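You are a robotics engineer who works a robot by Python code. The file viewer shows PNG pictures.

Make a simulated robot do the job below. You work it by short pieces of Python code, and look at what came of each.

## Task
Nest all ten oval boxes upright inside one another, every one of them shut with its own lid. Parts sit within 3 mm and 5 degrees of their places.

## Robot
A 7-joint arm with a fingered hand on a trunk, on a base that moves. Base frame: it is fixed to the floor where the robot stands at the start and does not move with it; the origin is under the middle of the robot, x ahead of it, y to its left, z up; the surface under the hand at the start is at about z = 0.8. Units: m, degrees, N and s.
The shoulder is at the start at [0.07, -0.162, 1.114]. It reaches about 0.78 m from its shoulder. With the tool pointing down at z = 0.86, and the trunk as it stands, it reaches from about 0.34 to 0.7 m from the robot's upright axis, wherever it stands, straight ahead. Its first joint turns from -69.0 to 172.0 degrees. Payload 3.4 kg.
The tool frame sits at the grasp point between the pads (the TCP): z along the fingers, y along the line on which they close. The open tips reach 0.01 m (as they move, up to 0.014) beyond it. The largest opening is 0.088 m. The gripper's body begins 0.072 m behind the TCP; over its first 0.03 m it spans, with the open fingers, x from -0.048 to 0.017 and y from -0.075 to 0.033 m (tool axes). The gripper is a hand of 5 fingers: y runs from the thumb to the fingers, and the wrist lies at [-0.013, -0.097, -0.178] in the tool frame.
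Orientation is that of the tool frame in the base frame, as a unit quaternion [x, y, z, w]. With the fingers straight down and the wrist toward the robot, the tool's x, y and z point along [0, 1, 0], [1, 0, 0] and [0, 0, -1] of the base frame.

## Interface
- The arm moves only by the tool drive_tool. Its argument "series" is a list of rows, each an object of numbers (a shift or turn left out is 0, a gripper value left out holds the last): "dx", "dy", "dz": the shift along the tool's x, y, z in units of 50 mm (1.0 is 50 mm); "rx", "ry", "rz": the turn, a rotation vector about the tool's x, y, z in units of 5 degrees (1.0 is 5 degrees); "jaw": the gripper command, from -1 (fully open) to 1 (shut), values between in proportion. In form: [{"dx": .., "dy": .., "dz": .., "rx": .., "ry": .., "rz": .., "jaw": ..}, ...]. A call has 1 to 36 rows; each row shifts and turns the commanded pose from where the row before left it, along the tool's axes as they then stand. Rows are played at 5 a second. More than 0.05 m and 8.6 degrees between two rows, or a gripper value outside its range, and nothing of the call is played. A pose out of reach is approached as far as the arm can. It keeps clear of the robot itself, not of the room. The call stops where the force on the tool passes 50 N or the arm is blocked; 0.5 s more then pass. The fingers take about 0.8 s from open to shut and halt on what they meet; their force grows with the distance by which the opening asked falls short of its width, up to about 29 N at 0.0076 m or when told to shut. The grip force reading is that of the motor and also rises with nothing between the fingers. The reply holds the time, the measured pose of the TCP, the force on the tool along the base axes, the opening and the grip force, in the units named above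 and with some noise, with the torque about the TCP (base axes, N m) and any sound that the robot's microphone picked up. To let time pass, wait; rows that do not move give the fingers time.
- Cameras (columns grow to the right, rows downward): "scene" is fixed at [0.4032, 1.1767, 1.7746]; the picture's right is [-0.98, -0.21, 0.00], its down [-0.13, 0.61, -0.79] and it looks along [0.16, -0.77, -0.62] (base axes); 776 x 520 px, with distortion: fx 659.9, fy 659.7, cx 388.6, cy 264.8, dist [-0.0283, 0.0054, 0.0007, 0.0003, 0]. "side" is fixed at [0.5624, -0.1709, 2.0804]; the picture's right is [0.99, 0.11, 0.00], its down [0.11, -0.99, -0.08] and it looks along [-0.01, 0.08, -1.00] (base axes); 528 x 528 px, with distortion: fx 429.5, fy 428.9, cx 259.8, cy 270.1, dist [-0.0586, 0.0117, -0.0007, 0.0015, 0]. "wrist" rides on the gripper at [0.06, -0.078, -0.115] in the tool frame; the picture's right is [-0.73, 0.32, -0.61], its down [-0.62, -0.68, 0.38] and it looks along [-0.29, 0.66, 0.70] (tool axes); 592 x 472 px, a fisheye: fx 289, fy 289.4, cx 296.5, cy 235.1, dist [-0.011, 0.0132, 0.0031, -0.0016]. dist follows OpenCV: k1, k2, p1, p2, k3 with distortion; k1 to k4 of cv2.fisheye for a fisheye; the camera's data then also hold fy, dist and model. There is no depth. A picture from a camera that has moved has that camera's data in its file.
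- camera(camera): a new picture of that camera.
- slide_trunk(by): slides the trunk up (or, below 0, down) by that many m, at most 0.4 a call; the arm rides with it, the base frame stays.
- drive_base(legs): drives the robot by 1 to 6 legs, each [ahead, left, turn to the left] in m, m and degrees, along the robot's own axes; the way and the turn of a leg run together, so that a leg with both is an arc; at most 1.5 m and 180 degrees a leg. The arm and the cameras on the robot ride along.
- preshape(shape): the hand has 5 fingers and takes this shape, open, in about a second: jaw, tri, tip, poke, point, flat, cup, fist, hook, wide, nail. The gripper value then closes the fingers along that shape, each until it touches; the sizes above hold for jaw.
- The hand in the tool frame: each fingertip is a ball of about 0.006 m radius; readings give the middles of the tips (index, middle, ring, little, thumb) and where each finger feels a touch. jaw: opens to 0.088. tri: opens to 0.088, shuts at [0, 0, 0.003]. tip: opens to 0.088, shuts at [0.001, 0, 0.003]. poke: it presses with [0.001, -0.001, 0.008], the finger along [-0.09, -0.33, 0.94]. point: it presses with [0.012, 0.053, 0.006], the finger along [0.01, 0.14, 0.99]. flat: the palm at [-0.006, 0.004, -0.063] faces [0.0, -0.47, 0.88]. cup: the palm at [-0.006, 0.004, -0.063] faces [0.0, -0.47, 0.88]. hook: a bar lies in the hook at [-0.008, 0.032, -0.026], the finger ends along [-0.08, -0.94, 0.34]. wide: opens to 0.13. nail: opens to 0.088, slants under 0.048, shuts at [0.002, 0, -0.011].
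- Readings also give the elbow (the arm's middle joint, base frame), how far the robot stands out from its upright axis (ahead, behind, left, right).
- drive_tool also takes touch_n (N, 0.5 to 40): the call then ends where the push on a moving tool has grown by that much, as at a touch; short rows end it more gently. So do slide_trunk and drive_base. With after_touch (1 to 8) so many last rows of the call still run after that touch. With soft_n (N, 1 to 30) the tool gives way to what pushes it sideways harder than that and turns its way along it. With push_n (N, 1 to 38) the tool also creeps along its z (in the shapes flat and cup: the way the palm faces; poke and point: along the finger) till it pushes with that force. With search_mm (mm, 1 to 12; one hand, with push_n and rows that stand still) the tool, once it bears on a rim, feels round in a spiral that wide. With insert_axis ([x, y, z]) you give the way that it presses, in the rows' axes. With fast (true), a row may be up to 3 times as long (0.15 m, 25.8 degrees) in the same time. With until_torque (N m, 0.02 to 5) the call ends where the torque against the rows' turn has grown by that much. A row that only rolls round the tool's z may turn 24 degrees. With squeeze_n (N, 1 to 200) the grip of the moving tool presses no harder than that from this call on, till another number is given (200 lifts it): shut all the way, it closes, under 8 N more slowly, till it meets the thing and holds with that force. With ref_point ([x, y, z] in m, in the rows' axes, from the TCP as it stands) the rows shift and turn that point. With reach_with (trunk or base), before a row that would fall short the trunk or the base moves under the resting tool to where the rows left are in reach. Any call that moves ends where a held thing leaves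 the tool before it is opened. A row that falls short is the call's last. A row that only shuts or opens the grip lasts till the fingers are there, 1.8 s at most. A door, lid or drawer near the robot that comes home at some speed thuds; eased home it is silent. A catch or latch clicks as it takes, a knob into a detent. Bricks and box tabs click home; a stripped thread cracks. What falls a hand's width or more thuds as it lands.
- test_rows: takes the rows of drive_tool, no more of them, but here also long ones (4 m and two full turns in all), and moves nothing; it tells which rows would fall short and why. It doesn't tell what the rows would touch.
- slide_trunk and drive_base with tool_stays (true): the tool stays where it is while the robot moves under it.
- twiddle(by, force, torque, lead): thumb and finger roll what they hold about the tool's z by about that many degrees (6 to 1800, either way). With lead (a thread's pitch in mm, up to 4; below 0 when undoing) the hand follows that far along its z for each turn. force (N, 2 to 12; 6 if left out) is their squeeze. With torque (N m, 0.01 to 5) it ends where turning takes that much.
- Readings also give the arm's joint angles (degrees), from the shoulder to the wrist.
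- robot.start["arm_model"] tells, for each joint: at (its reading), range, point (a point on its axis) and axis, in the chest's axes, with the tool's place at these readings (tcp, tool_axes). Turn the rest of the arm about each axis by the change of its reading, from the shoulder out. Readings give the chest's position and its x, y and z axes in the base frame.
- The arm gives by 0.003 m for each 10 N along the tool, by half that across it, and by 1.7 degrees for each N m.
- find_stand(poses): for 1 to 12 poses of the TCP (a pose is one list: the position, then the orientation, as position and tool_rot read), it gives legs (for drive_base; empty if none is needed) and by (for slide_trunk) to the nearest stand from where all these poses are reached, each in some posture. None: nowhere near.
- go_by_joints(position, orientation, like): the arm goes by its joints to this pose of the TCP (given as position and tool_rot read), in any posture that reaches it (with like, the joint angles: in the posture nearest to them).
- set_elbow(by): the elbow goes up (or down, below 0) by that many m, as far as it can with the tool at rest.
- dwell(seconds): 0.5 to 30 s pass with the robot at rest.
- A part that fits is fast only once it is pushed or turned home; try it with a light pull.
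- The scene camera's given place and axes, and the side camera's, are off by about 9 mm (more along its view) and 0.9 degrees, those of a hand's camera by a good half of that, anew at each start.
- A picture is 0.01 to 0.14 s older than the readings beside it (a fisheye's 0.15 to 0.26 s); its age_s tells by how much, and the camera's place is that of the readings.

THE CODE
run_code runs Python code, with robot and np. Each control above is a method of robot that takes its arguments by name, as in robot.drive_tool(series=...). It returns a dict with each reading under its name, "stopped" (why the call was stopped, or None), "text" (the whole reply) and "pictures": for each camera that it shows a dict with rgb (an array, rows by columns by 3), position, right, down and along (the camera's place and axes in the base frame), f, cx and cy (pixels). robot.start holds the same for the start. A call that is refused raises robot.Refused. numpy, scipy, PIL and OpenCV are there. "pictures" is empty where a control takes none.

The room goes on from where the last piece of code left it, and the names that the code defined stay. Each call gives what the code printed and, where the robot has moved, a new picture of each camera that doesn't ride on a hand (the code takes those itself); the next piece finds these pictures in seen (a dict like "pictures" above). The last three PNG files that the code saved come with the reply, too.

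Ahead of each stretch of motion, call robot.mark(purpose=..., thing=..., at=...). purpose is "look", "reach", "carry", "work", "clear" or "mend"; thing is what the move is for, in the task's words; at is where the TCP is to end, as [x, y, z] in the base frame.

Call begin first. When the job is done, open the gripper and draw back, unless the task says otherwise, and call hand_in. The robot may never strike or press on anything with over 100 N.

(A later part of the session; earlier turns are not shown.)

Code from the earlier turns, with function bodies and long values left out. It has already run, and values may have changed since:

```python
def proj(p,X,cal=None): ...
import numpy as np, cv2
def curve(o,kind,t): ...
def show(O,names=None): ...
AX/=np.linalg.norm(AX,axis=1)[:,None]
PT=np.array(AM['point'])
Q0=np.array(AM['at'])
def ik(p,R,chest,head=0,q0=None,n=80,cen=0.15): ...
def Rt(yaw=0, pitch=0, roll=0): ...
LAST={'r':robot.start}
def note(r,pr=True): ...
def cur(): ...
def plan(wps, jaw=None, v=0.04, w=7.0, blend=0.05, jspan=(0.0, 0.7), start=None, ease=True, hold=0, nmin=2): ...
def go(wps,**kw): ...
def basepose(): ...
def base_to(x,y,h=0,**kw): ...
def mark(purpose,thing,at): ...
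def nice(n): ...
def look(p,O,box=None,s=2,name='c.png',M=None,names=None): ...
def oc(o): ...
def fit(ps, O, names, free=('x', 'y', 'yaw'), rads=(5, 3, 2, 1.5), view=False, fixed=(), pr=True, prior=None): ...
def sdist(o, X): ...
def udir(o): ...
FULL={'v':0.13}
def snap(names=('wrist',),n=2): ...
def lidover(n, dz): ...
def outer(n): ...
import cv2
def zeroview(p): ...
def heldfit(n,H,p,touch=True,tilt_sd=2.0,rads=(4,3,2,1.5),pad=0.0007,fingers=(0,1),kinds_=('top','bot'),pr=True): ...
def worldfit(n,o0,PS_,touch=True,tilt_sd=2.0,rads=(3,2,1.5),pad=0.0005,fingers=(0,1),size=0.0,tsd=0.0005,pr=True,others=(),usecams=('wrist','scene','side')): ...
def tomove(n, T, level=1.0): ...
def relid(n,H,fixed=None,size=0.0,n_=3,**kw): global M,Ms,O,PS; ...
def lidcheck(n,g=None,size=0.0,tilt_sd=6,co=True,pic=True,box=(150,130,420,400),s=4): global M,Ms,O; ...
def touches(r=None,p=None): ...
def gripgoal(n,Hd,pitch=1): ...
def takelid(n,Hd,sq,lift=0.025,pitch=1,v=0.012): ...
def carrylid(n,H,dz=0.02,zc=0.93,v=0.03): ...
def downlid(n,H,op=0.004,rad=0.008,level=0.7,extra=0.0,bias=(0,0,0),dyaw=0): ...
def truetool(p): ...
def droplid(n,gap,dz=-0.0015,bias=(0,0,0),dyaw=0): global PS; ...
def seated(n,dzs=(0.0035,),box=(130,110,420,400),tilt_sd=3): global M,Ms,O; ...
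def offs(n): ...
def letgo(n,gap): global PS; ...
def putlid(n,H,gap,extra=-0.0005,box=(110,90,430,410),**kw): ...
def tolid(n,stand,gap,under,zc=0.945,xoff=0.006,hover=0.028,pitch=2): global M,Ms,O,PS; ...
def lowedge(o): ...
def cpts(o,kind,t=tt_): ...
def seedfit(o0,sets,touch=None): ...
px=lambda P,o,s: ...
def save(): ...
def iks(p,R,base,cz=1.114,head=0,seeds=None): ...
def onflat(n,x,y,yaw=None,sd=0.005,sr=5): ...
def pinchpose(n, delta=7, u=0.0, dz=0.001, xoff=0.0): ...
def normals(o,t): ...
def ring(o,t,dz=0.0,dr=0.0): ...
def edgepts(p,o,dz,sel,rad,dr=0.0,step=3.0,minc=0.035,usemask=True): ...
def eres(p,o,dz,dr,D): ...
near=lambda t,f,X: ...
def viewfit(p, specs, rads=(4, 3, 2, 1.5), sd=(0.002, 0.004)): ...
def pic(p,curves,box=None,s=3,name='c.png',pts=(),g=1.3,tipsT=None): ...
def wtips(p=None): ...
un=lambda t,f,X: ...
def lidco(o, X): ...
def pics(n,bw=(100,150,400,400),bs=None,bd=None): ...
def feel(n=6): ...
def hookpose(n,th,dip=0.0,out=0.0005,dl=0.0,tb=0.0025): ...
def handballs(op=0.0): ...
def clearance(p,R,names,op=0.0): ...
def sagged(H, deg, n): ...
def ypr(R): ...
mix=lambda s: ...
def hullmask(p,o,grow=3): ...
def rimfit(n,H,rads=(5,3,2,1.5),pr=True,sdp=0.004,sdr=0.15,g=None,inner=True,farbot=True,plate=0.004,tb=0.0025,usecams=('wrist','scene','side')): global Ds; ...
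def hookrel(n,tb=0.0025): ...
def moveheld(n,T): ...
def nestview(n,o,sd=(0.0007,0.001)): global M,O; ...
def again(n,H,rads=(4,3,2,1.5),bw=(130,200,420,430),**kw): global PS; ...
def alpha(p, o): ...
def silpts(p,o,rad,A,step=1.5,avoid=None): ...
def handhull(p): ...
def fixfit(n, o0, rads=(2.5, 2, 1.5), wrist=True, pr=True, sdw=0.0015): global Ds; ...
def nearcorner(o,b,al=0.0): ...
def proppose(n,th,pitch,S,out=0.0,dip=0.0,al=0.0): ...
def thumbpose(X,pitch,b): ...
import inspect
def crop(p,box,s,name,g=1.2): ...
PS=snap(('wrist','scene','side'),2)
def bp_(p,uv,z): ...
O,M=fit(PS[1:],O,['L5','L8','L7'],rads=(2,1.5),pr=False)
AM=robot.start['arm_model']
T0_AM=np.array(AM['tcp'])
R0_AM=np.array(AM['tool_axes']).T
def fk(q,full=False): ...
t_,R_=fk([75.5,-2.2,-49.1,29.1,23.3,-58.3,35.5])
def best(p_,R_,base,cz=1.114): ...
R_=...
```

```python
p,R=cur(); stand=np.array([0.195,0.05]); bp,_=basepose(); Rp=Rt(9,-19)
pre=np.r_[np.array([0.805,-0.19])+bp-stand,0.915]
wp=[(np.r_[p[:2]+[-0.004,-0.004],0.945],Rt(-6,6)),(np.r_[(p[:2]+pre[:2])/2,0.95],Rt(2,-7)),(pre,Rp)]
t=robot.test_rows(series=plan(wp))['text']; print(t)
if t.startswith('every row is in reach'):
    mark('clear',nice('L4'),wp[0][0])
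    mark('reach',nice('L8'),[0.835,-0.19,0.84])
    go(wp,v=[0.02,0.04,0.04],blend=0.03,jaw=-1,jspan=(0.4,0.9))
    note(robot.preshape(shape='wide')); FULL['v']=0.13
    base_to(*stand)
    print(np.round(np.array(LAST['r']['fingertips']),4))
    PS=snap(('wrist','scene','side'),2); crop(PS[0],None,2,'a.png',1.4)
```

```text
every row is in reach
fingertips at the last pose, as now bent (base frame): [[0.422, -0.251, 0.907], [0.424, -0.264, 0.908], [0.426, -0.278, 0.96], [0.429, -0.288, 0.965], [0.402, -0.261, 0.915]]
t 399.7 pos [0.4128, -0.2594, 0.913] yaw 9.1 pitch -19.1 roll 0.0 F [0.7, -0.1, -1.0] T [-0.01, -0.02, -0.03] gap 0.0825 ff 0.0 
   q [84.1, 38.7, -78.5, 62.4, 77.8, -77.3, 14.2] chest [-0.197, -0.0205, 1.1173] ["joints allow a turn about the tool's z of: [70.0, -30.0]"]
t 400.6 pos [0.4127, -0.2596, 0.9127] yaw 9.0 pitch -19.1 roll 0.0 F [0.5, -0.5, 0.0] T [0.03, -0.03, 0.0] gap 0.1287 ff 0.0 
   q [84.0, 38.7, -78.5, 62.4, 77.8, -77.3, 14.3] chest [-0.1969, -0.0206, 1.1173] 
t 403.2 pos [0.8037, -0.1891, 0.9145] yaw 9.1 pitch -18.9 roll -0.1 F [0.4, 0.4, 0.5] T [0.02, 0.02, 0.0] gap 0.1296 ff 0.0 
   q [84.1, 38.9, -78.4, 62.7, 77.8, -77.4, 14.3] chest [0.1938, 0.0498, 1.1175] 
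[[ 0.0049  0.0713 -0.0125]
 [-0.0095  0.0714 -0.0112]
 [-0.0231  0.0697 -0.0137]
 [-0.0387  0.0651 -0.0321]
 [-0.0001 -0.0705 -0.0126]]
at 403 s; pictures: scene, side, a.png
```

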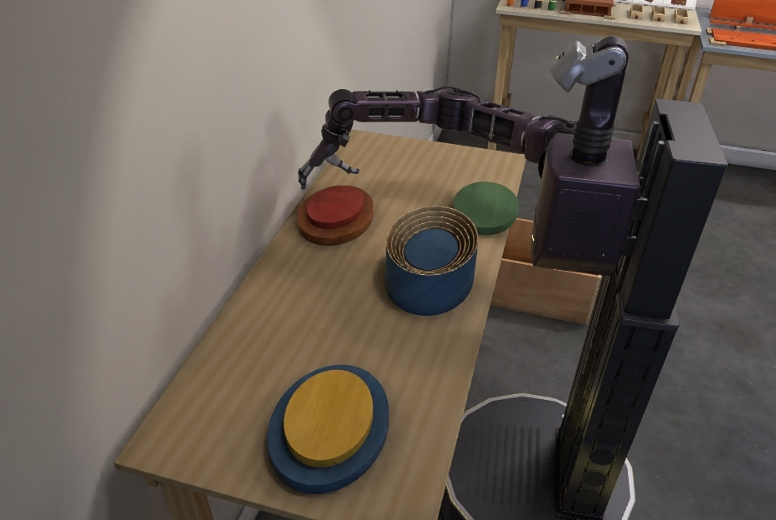

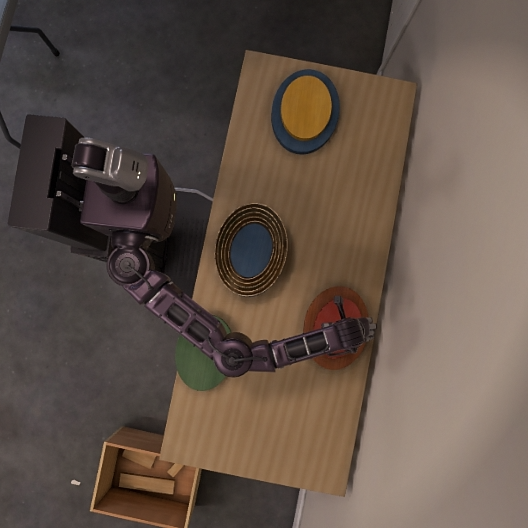

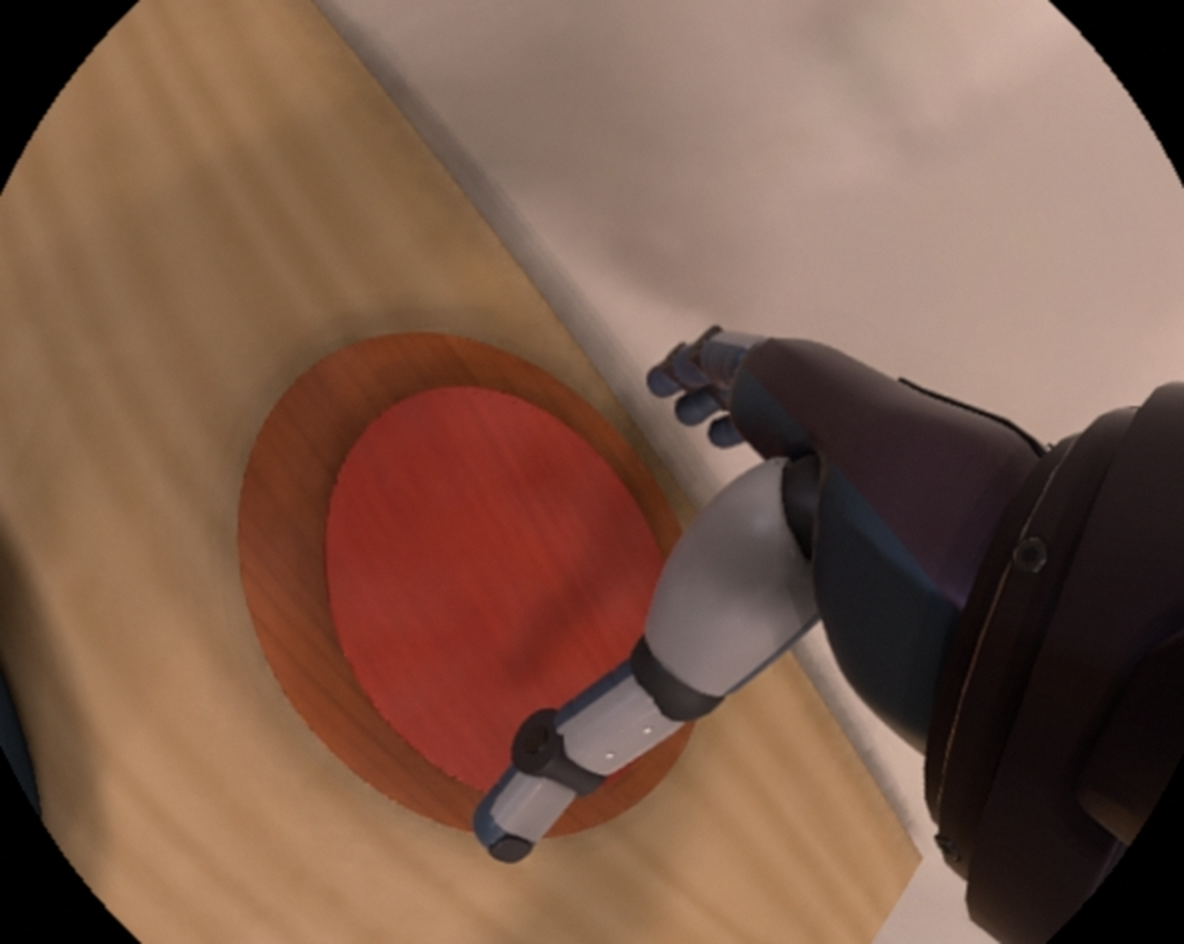

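```python
O,M=fit(PS,O,['L5','L8'],view=True,rads=(3,2,1.5),pr=False); show(O,['L5','L8'])
WT=np.array([[0.0049,0.0713,-0.0125],[-0.0095,0.0714,-0.0112],[-0.0231,0.0697,-0.0137],[-0.0387,0.0651,-0.0321],[0,-0.0705,-0.0126]])
print('tool offset',np.round((truetool(PS[0])[0]-cur()[0])*1000,1))
def pullpose(n,d,ztip,pitch=-19,back=0.0,dyaw=0.0,side=0.0):
    # fingertips behind the band, on the line through the lid's middle along d
    o=O[n]; t=np.linspace(0,2*np.pi,2881); C,N=curve(o,'top',t); V=C[:,:2]-oc(o)[:2]; d=np.array(d[:2])/np.linalg.norm(d[:2]); lat=np.array([-d[1],d[0]])
    i=np.argmin(np.abs(V@lat-side)+(V@d>0)); nrm=N[i]
    R_=Rt(0,pitch); ch=R_@(WT[0]-WT[2]); a0=np.degrees(np.arctan2(-ch[0],ch[1]))
    yaw=np.degrees(np.arctan2(nrm[1],nrm[0]))-a0+dyaw; R_=Rt(yaw,pitch)
    Xm=np.r_[C[i,:2]+nrm[:2]*(0.0065+back),ztip]
    return Xm-R_@WT[1],R_,yaw
dest=np.array([0.603,-0.272]); d8=dest-oc(O['L8'])[:2]
pg,Rg,yw=pullpose('L8',d8,0.8125,back=0.006); print(pg,yw,d8)
print(np.round(pg+WT@Rg.T,4)); print(np.round(sdist(O['L8'],pg+WT@Rg.T)[0]*1000,1))
p,R=cur()
wp=[(pg+[0,0,0.045],Rg),(pg,Rg),(pg+np.r_[d8,0],Rg)]
print(robot.test_rows(series=plan(wp))['text'])
Lg=dict(O['L8'],x=dest[0],y=dest[1]); t=np.linspace(0,2*np.pi,361)
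print('gap to L7',sdist(O['L7'],ring(Lg,t))[0].min(),'to B9',sdist(O['B9'],ring(Lg,t))[0].min())
```

```text
L5 x 0.8015 y -0.2044 z 0.8438 yaw 76.1  len 178.2 wid 133.9 h 19.0 tilt 0.0 0.0
L8 x 0.8019 y -0.2044 z 0.8231 yaw 85.3  len 247.6 wid 190.1 h 23.4 tilt 0.0 0.0
tool offset [2.3 1.8 0.3]
[ 0.83574733 -0.17613396  0.82515576] 11.9478918669678 [-0.19892639 -0.06763066]
[[ 0.9047 -0.1565  0.8138]
 [ 0.9073 -0.1707  0.8125]
 [ 0.9094 -0.1842  0.8154]
 [ 0.9142 -0.1991  0.8343]
 [ 0.7745 -0.1891  0.86  ]]
[ 12.9  12.5  12.8  17.  -65.6]
every row is in reach
fingertips at the last pose, as now bent (base frame): [[0.706, -0.223, 0.813], [0.709, -0.237, 0.812], [0.712, -0.25, 0.815], [0.716, -0.266, 0.833], [0.576, -0.256, 0.86]]
gap to L7 -0.0006815480809627324 to B9 0.02502041510401088
at 403 s; pictures: scene, side
```

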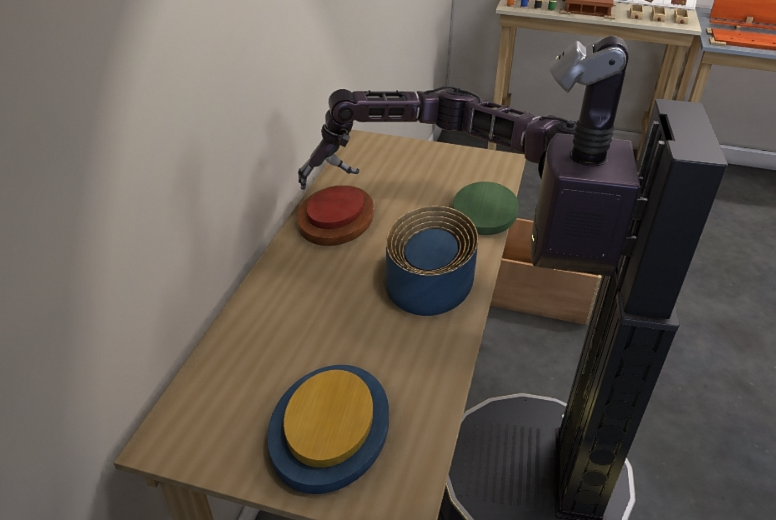

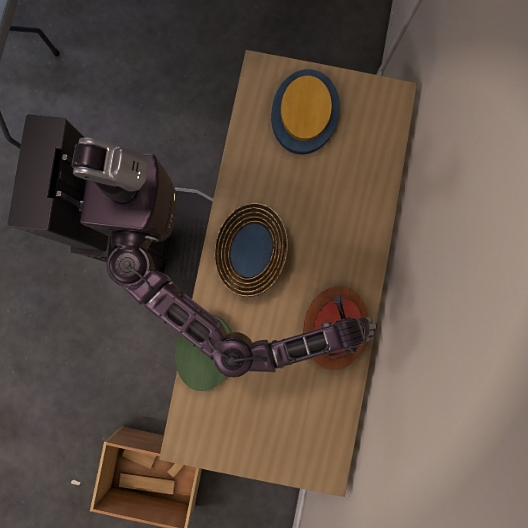

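```python
off=truetool(PS[0])[0]-cur()[0]; off[2]=0
dest=np.array([0.608,-0.271]); d8=dest-oc(O['L8'])[:2]; du=np.r_[d8/np.linalg.norm(d8),0]
pg,Rg,yw=pullpose('L8',d8,0.8125,back=0.007); pg=pg-off; pe=pg+np.r_[d8,0]+du*0.007
mark('reach',nice('L8'),pg)
go([(pg+[0,0,0.04],Rg),(pg,Rg)],v=[0.022,0.012],blend=0.02)
mark('carry',nice('L5'),pe)
r=go([(pe,Rg)],v=0.014,hold=2)
PS=snap(('wrist','scene','side'),2)
for n in ('L8','L5'): onflat(n,O[n]['x']+d8[0],O[n]['y']+d8[1],sd=0.008,sr=8)
O,M=fit(PS,O,['L5','L8','L7'],view=True,fixed=['B9'],rads=(4,3,2,1.5),pr=False); show(O,['L5','L8','L7'])
look(PS[0],O,None,2,'a.png',M,names=['L5','L8','L7'])
```

```text
t 405.1 pos [0.8353, -0.1768, 0.824] yaw 12.0 pitch -19.1 roll 0.2 F [-0.2, 0.2, -0.1] T [0.01, -0.05, 0.03] gap 0.1296 ff 0.2 
   q [77.6, 27.3, -81.1, 40.3, 80.1, -65.8, 1.2] chest [0.1954, 0.0508, 1.1157] ["joints allow a turn about the tool's z of: [60.0, -10.0]"]
t 409.7 pos [0.6352, -0.247, 0.8255] yaw 12.0 pitch -19.1 roll 0.1 F [-0.2, 0.2, 0.4] T [0.01, 0.0, -0.01] gap 0.1299 ff 0.0 
   q [70.0, 71.7, -84.5, 107.2, 71.5, -62.7, 27.2] chest [0.1928, 0.0506, 1.1207] ['mean force: [0.16, 0.17, 0.13]', "joints allow a turn about the tool's z of: [80.0, -70.0]"]
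L5 x 0.6249 y -0.2718 z 0.8438 yaw 82.3  len 178.2 wid 133.9 h 19.0 tilt 0.0 0.0
L8 x 0.6105 y -0.2786 z 0.8231 yaw 91.3  len 247.6 wid 190.1 h 23.4 tilt 0.0 0.0
L7 x 0.4245 y -0.3218 z 0.8213 yaw 87.4  len 225.3 wid 172.0 h 21.5 tilt 0.0 0.0
at 410 s; pictures: scene, side, a.png
```

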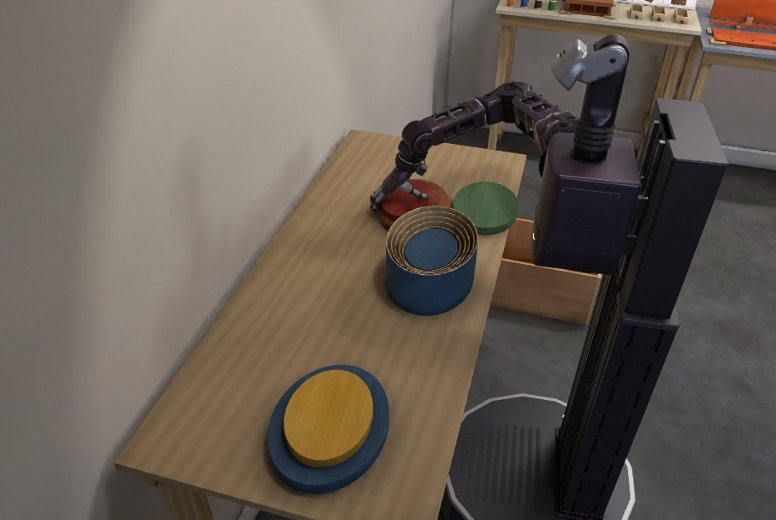

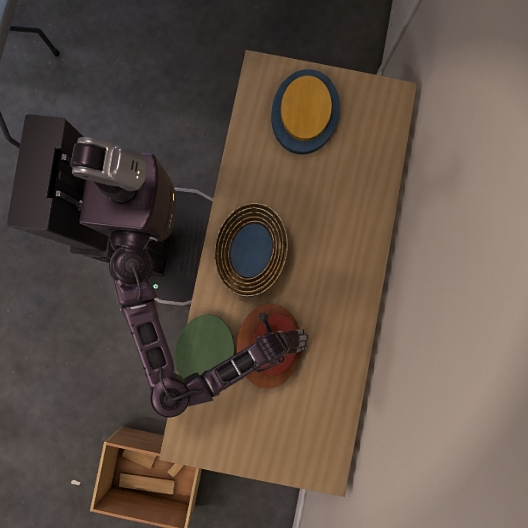

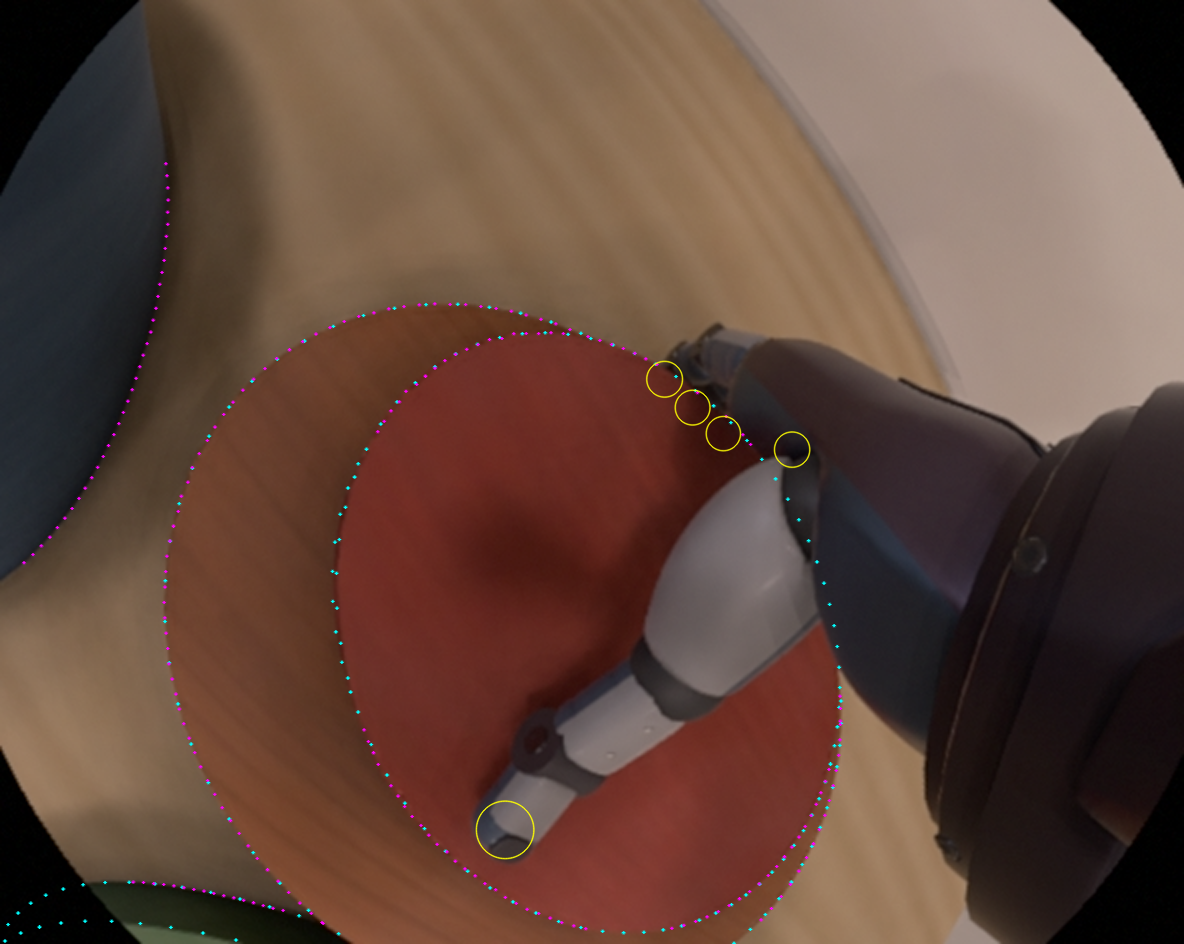

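```python
off=truetool(PS[0])[0]-cur()[0]; off[2]=0; print(off)
o7=O['L7']; dest=oc(o7)[:2]-udir(o7)[:2]*(o7['b']+0.028-O['L5']['b']); d5=dest-oc(O['L5'])[:2]; du=np.r_[d5/np.linalg.norm(d5),0]; print(dest,d5)
pg,Rg,yw=pullpose('L5',d5,0.8335,back=0.004); pg=pg-off; p,R=cur(); print(p,pg,yw,np.round(pg+WT@Rg.T,4))
wp=[(p-du*0.004+[0,0,0.021],R),(pg,Rg),(pg+du*0.034,Rg)]
mark('carry',nice('L5'),pg+np.r_[d5,0])
r=go(wp,v=[0.008,0.008,0.01],w=3,blend=0.004)
bp,_=basepose(); L=0.19
r=robot.drive_base(legs=[[float(du[0]*L),float(du[1]*L),0]],touch_n=10); note(r)
PS=snap(('wrist','scene','side'),2); g5=dict(O['L5']); O['L5']['z']=o7['z']+0.0207
onflat('L5',g5['x']+du[0]*0.22,g5['y']+du[1]*0.22,sd=0.012,sr=12)
O,M=fit(PS,O,['L5','L8','L7'],view=True,fixed=['B9'],rads=(4,3,2,1.5),pr=False); show(O,['L5','L8','L7'])
look(PS[0],O,None,2,'a.png',M,names=['L5','L8','L7'])
```

```text
[-0.00016521  0.00191753  0.        ]
[ 0.37751898 -0.3196493 ] [-0.24736636 -0.04782105]
[ 0.6352 -0.247   0.8255] [ 0.63102492 -0.25736548  0.84615576] 5.393029518418389 [[ 0.7017 -0.2458  0.8348]
 [ 0.7028 -0.2601  0.8335]
 [ 0.7032 -0.2738  0.8364]
 [ 0.7063 -0.2891  0.8553]
 [ 0.5687 -0.2632  0.881 ]]
t 412.2 pos [0.5966, -0.2643, 0.8455] yaw 5.4 pitch -18.8 roll -0.3 F [0.6, -0.2, -0.2] T [0.0, 0.01, -0.02] gap 0.1296 ff 0.0 
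   q [69.7, 80.0, -82.9, 116.1, 70.4, -65.0, 34.6] chest [0.1926, 0.0506, 1.1207] ["joints allow a turn about the tool's z of: [30.0, -80.0]"]
t 419.5 pos [0.4096, -0.3, 0.8466] yaw 5.4 pitch -18.8 roll -0.3 F [0.0, -0.3, -0.6] T [-0.03, 0.01, 0.01] gap 0.1296 ff 0.1 
   q [69.8, 80.0, -82.8, 116.2, 70.5, -65.1, 34.6] chest [0.0062, 0.0133, 1.1195] 
L5 x 0.4103 y -0.3174 z 0.8420 yaw 91.4  len 178.2 wid 133.9 h 19.0 tilt 0.0 0.0
L8 x 0.6106 y -0.2789 z 0.8231 yaw 91.2  len 247.6 wid 190.1 h 23.4 tilt 0.0 0.0
L7 x 0.4243 y -0.3208 z 0.8213 yaw 87.1  len 225.3 wid 172.0 h 21.5 tilt 0.0 0.0
at 419 s; pictures: scene, side, a.png
```

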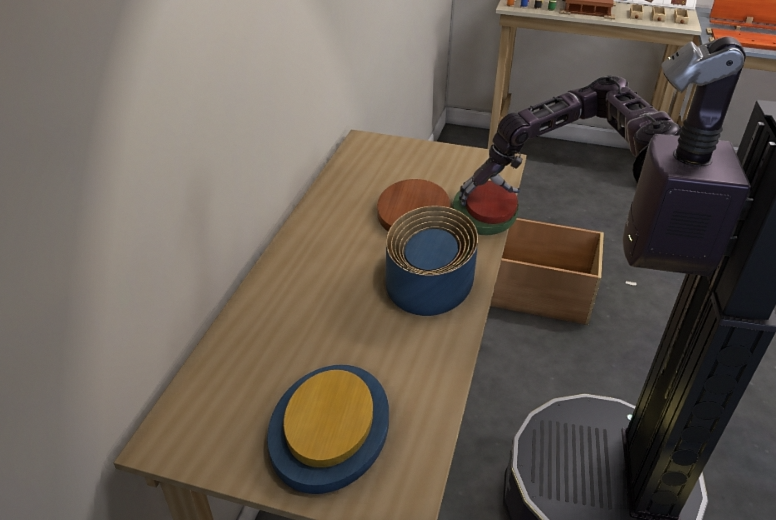

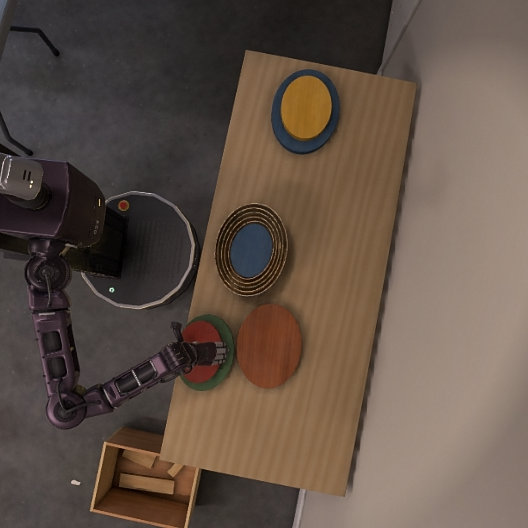

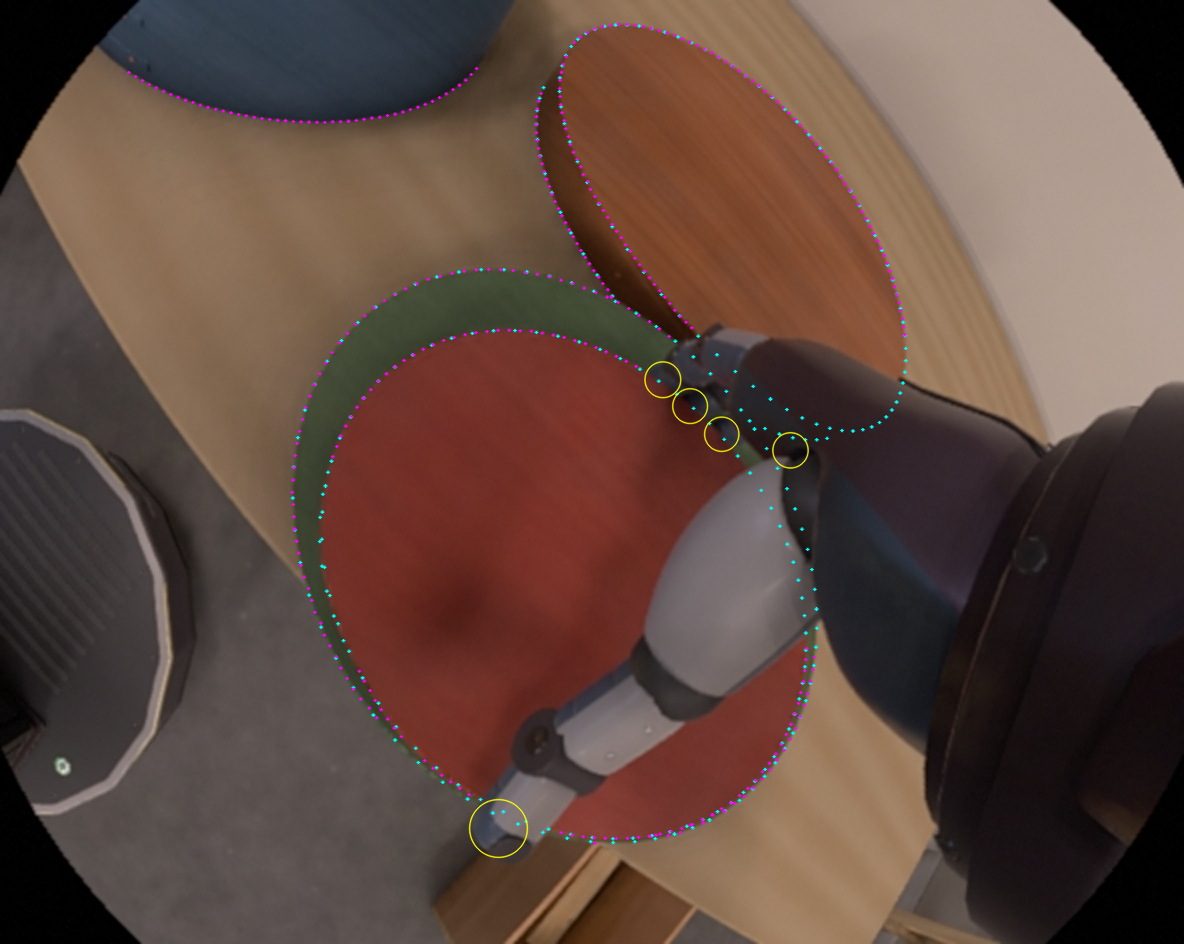

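```python
o,_,Ms=worldfit('L5',O['L5'],PS,touch=False,tilt_sd=0.3,size=0.001,others=['L7'],rads=(2,1.5,1.5)); 
o7=O['L7']; o5=O['L5']; ud5=udir(o5); near=oc(o5)-ud5*o5['b']
ov=sdist(o7,near)[0][0]; L=0.036-ov; print('overhang now',ov,'pull',L)
p,R=cur(); du=-udir(o5); pe=p+du*L
mark('carry',nice('L5'),pe)
r=go([(pe,R)],v=0.008)
Xp=near+du*L
mark('reach',nice('L5'),Xp)
r=go([(pe-du*0.003+[0,0,0.02],R),(pe+[-0.01,0,0.05],Rt(3,-5))],v=[0.012,0.025],blend=0.01,hold=1)
PS=snap(('wrist','scene','side'),2); onflat('L5',o5['x']+du[0]*L,o5['y']+du[1]*L,sd=0.004,sr=5)
O,M=fit(PS,O,['L5','L7'],view=True,fixed=['B9','L8'],rads=(3,2,1.5),pr=False); show(O,['L5','L7'])
o,_,Ms=worldfit('L5',O['L5'],PS,touch=False,tilt_sd=0.3,size=0.001,others=['L7'],rads=(2,1.5,1.5)); 
o5=O['L5']; print('overhang',sdist(O['L7'],oc(o5)-udir(o5)*o5['b'])[0])
look(PS[0],O,None,2,'a.png',M,names=['L5','L8','L7'])
```

```text
wr/top:92(0.13) sc/top:34(0.09) si/top:35(0.03) touch  H [-17.7   0.6   5.6] sd [0.1 0.2 0.2 2.1 4.  4.  0.2 0.1 1. ]
L5 x 0.4104 y -0.3178 z 0.8416 yaw 91.9  len 178.9 wid 134.9 h 19.0 tilt 0.2 0.0
overhang now -0.005023827276880871 pull 0.04102382727688087
t 421.1 pos [0.3683, -0.3019, 0.846] yaw 5.4 pitch -18.8 roll -0.4 F [0.0, 0.7, 0.0] T [0.04, 0.02, 0.01] gap 0.1296 ff 0.1 
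   q [67.5, 86.8, -83.3, 124.6, 68.3, -63.2, 37.3] chest [0.005, 0.0119, 1.1202] ["joints allow a turn about the tool's z of: [30.0, -80.0]"]
t 422.6 pos [0.3581, -0.3014, 0.897] yaw 3.2 pitch -5.4 roll -0.0 F [-0.3, 0.2, -0.4] T [-0.01, 0.01, 0.0] gap 0.1296 ff 0.1 
   q [70.5, 98.8, -80.0, 136.9, 63.5, -56.8, 43.6] chest [0.0051, 0.0133, 1.1128] ["joints allow a turn about the tool's z of: [20.0, -90.0]", 'heard: thud']
L5 x 0.3786 y -0.3144 z 0.8420 yaw 77.8  len 178.2 wid 133.9 h 19.0 tilt 0.0 0.0
L7 x 0.4240 y -0.3209 z 0.8213 yaw 86.9  len 225.3 wid 172.0 h 21.5 tilt 0.0 0.0
wr/top:6(0.44) wr/bot:3(0.17) sc/top:12(0.17) sc/bot:10(0.68) si/top:5(0.64) touch  H [-16.2  24.9  54.9] sd [ 0.6  1.1  1.1  5.9  5.2 27.9  0.6  0.6  1. ]
L5 x 0.3793 y -0.3152 z 0.8401 yaw 78.1  len 179.9 wid 133.8 h 17.3 tilt -0.2 -0.0
overhang [0.0264178]
at 423 s; pictures: scene, side, a.png
```

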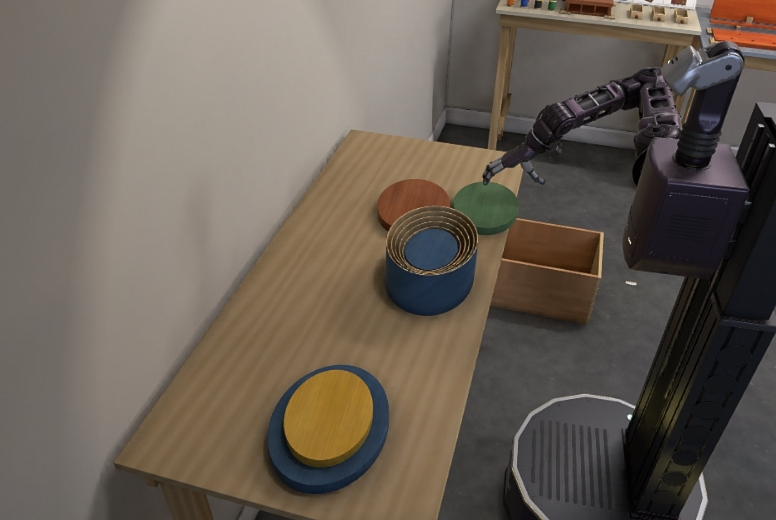

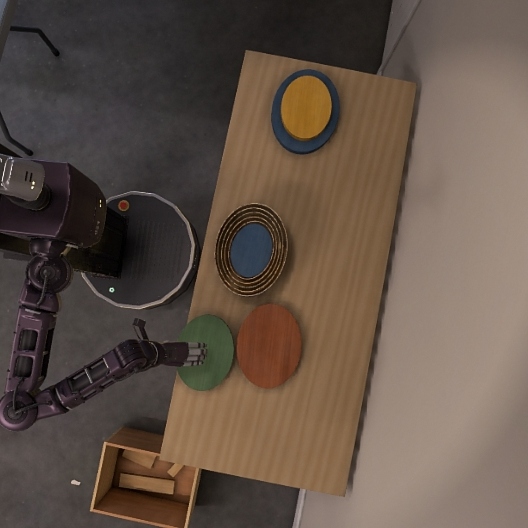

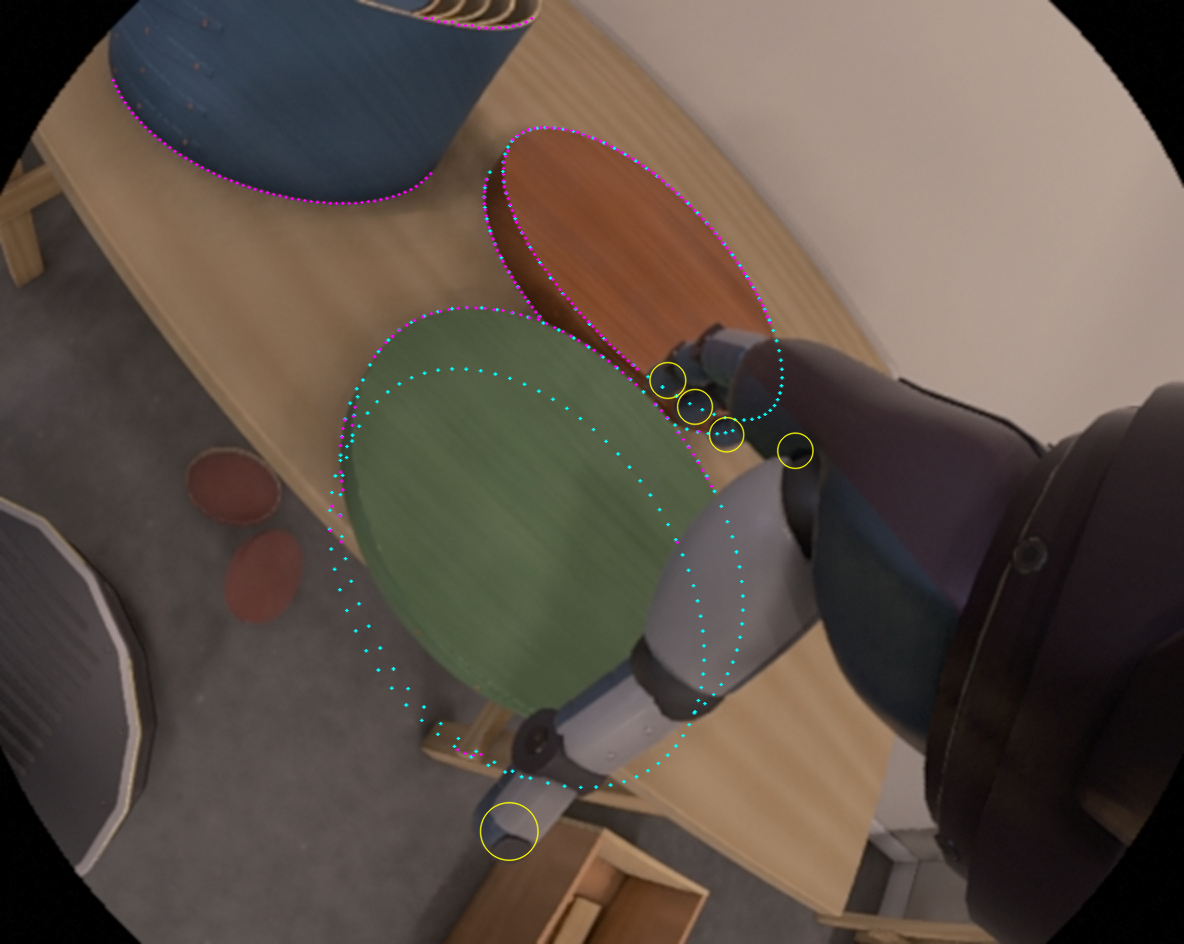

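```python
PS=snap(('wrist','scene','side'),2)
crop(PS[0],None,2,'a.png',1.5); crop(PS[0],(50,180,230,360),5,'b.png',2.0); crop(PS[1],(400,150,700,450),3,'c.png',1.5)
print(LAST['r']['text'])
```

```text
time_s: 422.6
position: [0.3581, -0.3014, 0.897]
tool_rot: [0.686, 0.726, -0.034, -0.032]
wrist_force: [-0.3, 0.2, -0.4]
torque: [-0.01, 0.01, 0.0]
finger_gap: 0.1296
finger_force: 0.1
shape: wide
fingertips: [[0.0049, 0.0705, -0.0121], [-0.0091, 0.0723, -0.0109], [-0.0231, 0.0697, -0.0137], [-0.0387, 0.0651, -0.0321], [-0.0001, -0.0705, -0.0126]]
joint angles: [70.5, 98.8, -80.0, 136.9, 63.5, -56.8, 43.6]
elbow: [0.0632, -0.454, 1.1213]
joints allow a turn about the tool's z of: [20.0, -90.0]
trunk travel left (down, up): [-0.6, 0.34]
robot x, y, heading: [0.0082, 0.0145, 0.2]
stands out: [0.436, 0.261, 0.261, 0.539]
chest position: [0.0051, 0.0133, 1.1128]
chest axes: [[1.0, 0.0031, 0.0001], [-0.0031, 1.0, 0.0023], [-0.0001, -0.0023, 1.0]]
heard: thud
at 423 s; pictures: a.png, b.png, c.png
```

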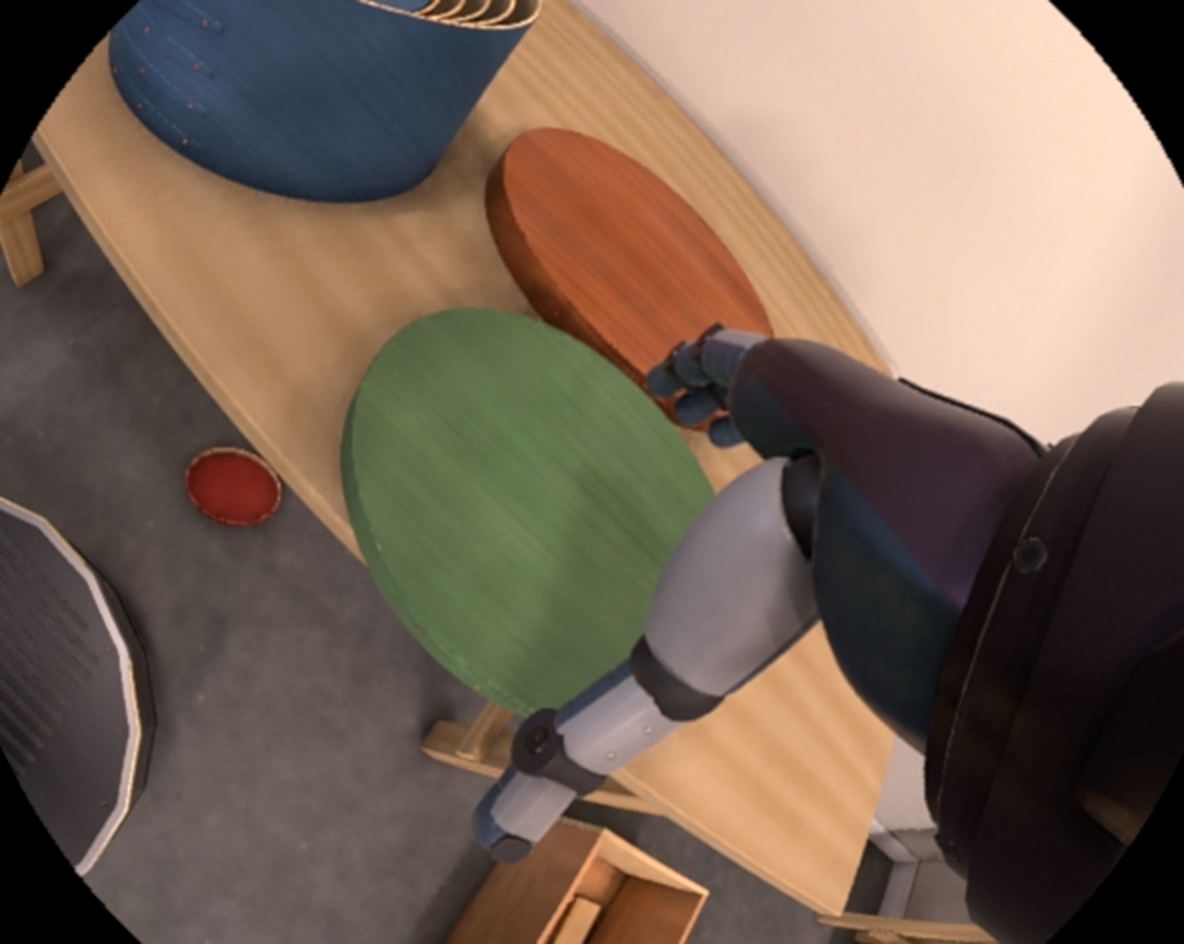

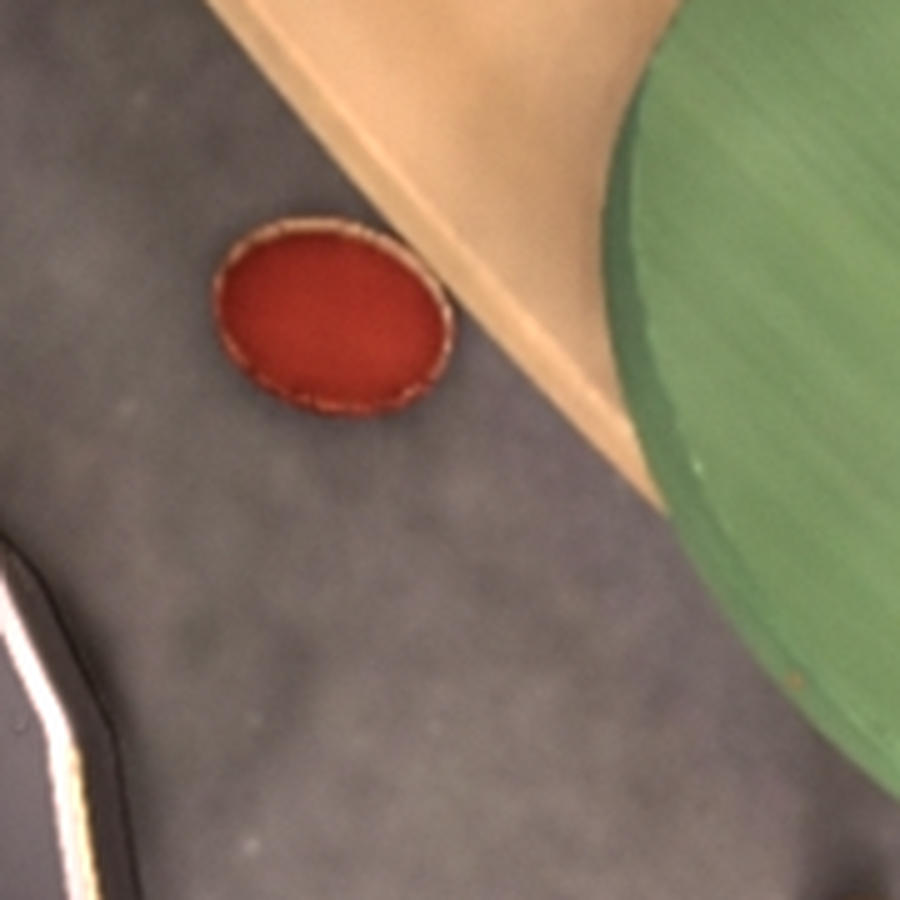

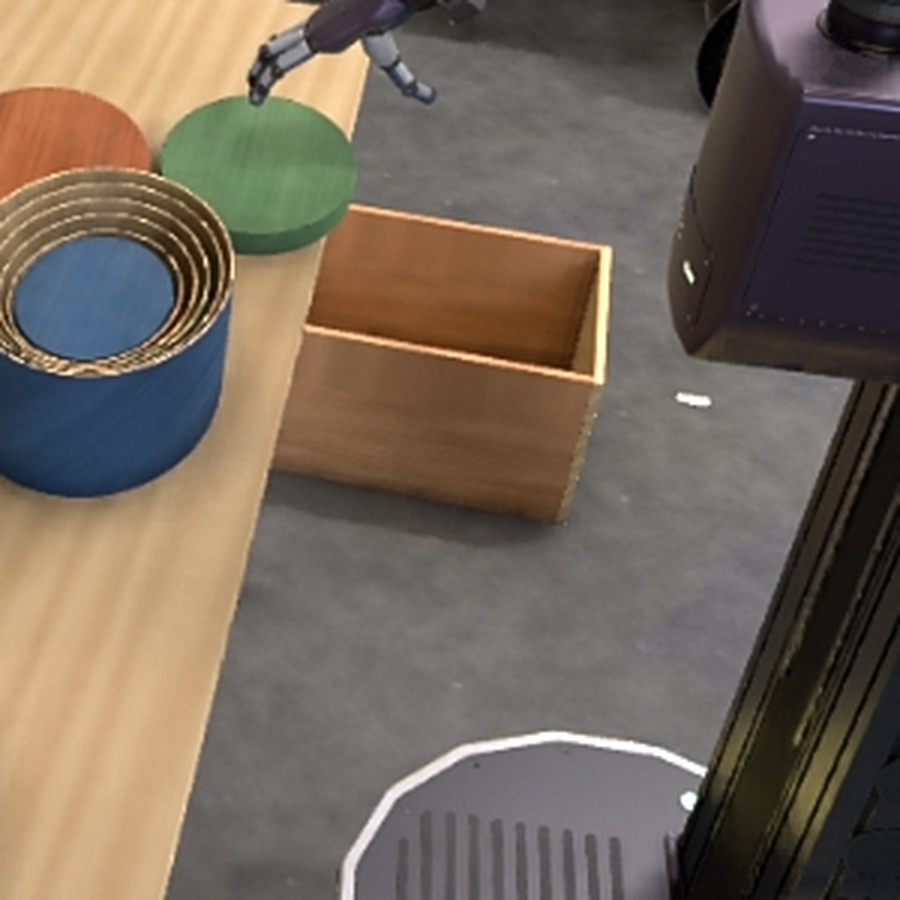

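```python
O['L5'].update(a=0.0893,b=0.0672,h=0.0197)
pw=PS[0]
Pw=px([(214,300),(225,255),(270,222),(330,217),(400,240),(445,290),(452,335),(430,385),(380,411),(320,408),(255,378),(222,335)],(50,180),5)
XY=np.array([bp_(pw,uv,0.02) for uv in Pw]); print(np.round(XY,3),XY.mean(0))
e=cv2.fitEllipse((XY*1000).astype('float32')); print(e)
for nm,uv,z in [('foot R near end',(212,372),0.03),('foot R',(300,395),0.03),('leg L bottom',(14,141),0.0),('base front',(77,350),0.25),('crate corner',(302,415),0.28)]:
    print(nm,np.round(bp_(pw,uv,z),3))
crop(pw,(0,50,120,170),8,'a.png',1.8); crop(pw,(190,320,460,472),4,'b.png',1.8); crop(PS[1],(80,400,480,520),3,'c.png',1.8)
```

```text
[[ 0.481  0.018]
 [ 0.509  0.035]
 [ 0.55   0.029]
 [ 0.584 -0.   ]
 [ 0.608 -0.049]
 [ 0.604 -0.098]
 [ 0.583 -0.123]
 [ 0.545 -0.135]
 [ 0.507 -0.121]
 [ 0.479 -0.088]
 [ 0.463 -0.041]
 [ 0.468 -0.003]] [ 0.53179648 -0.04806923]
((535.7622680664062, -50.07292556762695), (137.15602111816406, 178.35255432128906), 26.631610870361328)
foot R near end [ 0.389 -0.584]
foot R [ 0.493 -0.958]
leg L bottom [0.503 0.567]
base front [ 0.197 -0.192]
crate corner [ 0.387 -0.818]
at 423 s; pictures: a.png, b.png, c.png
```

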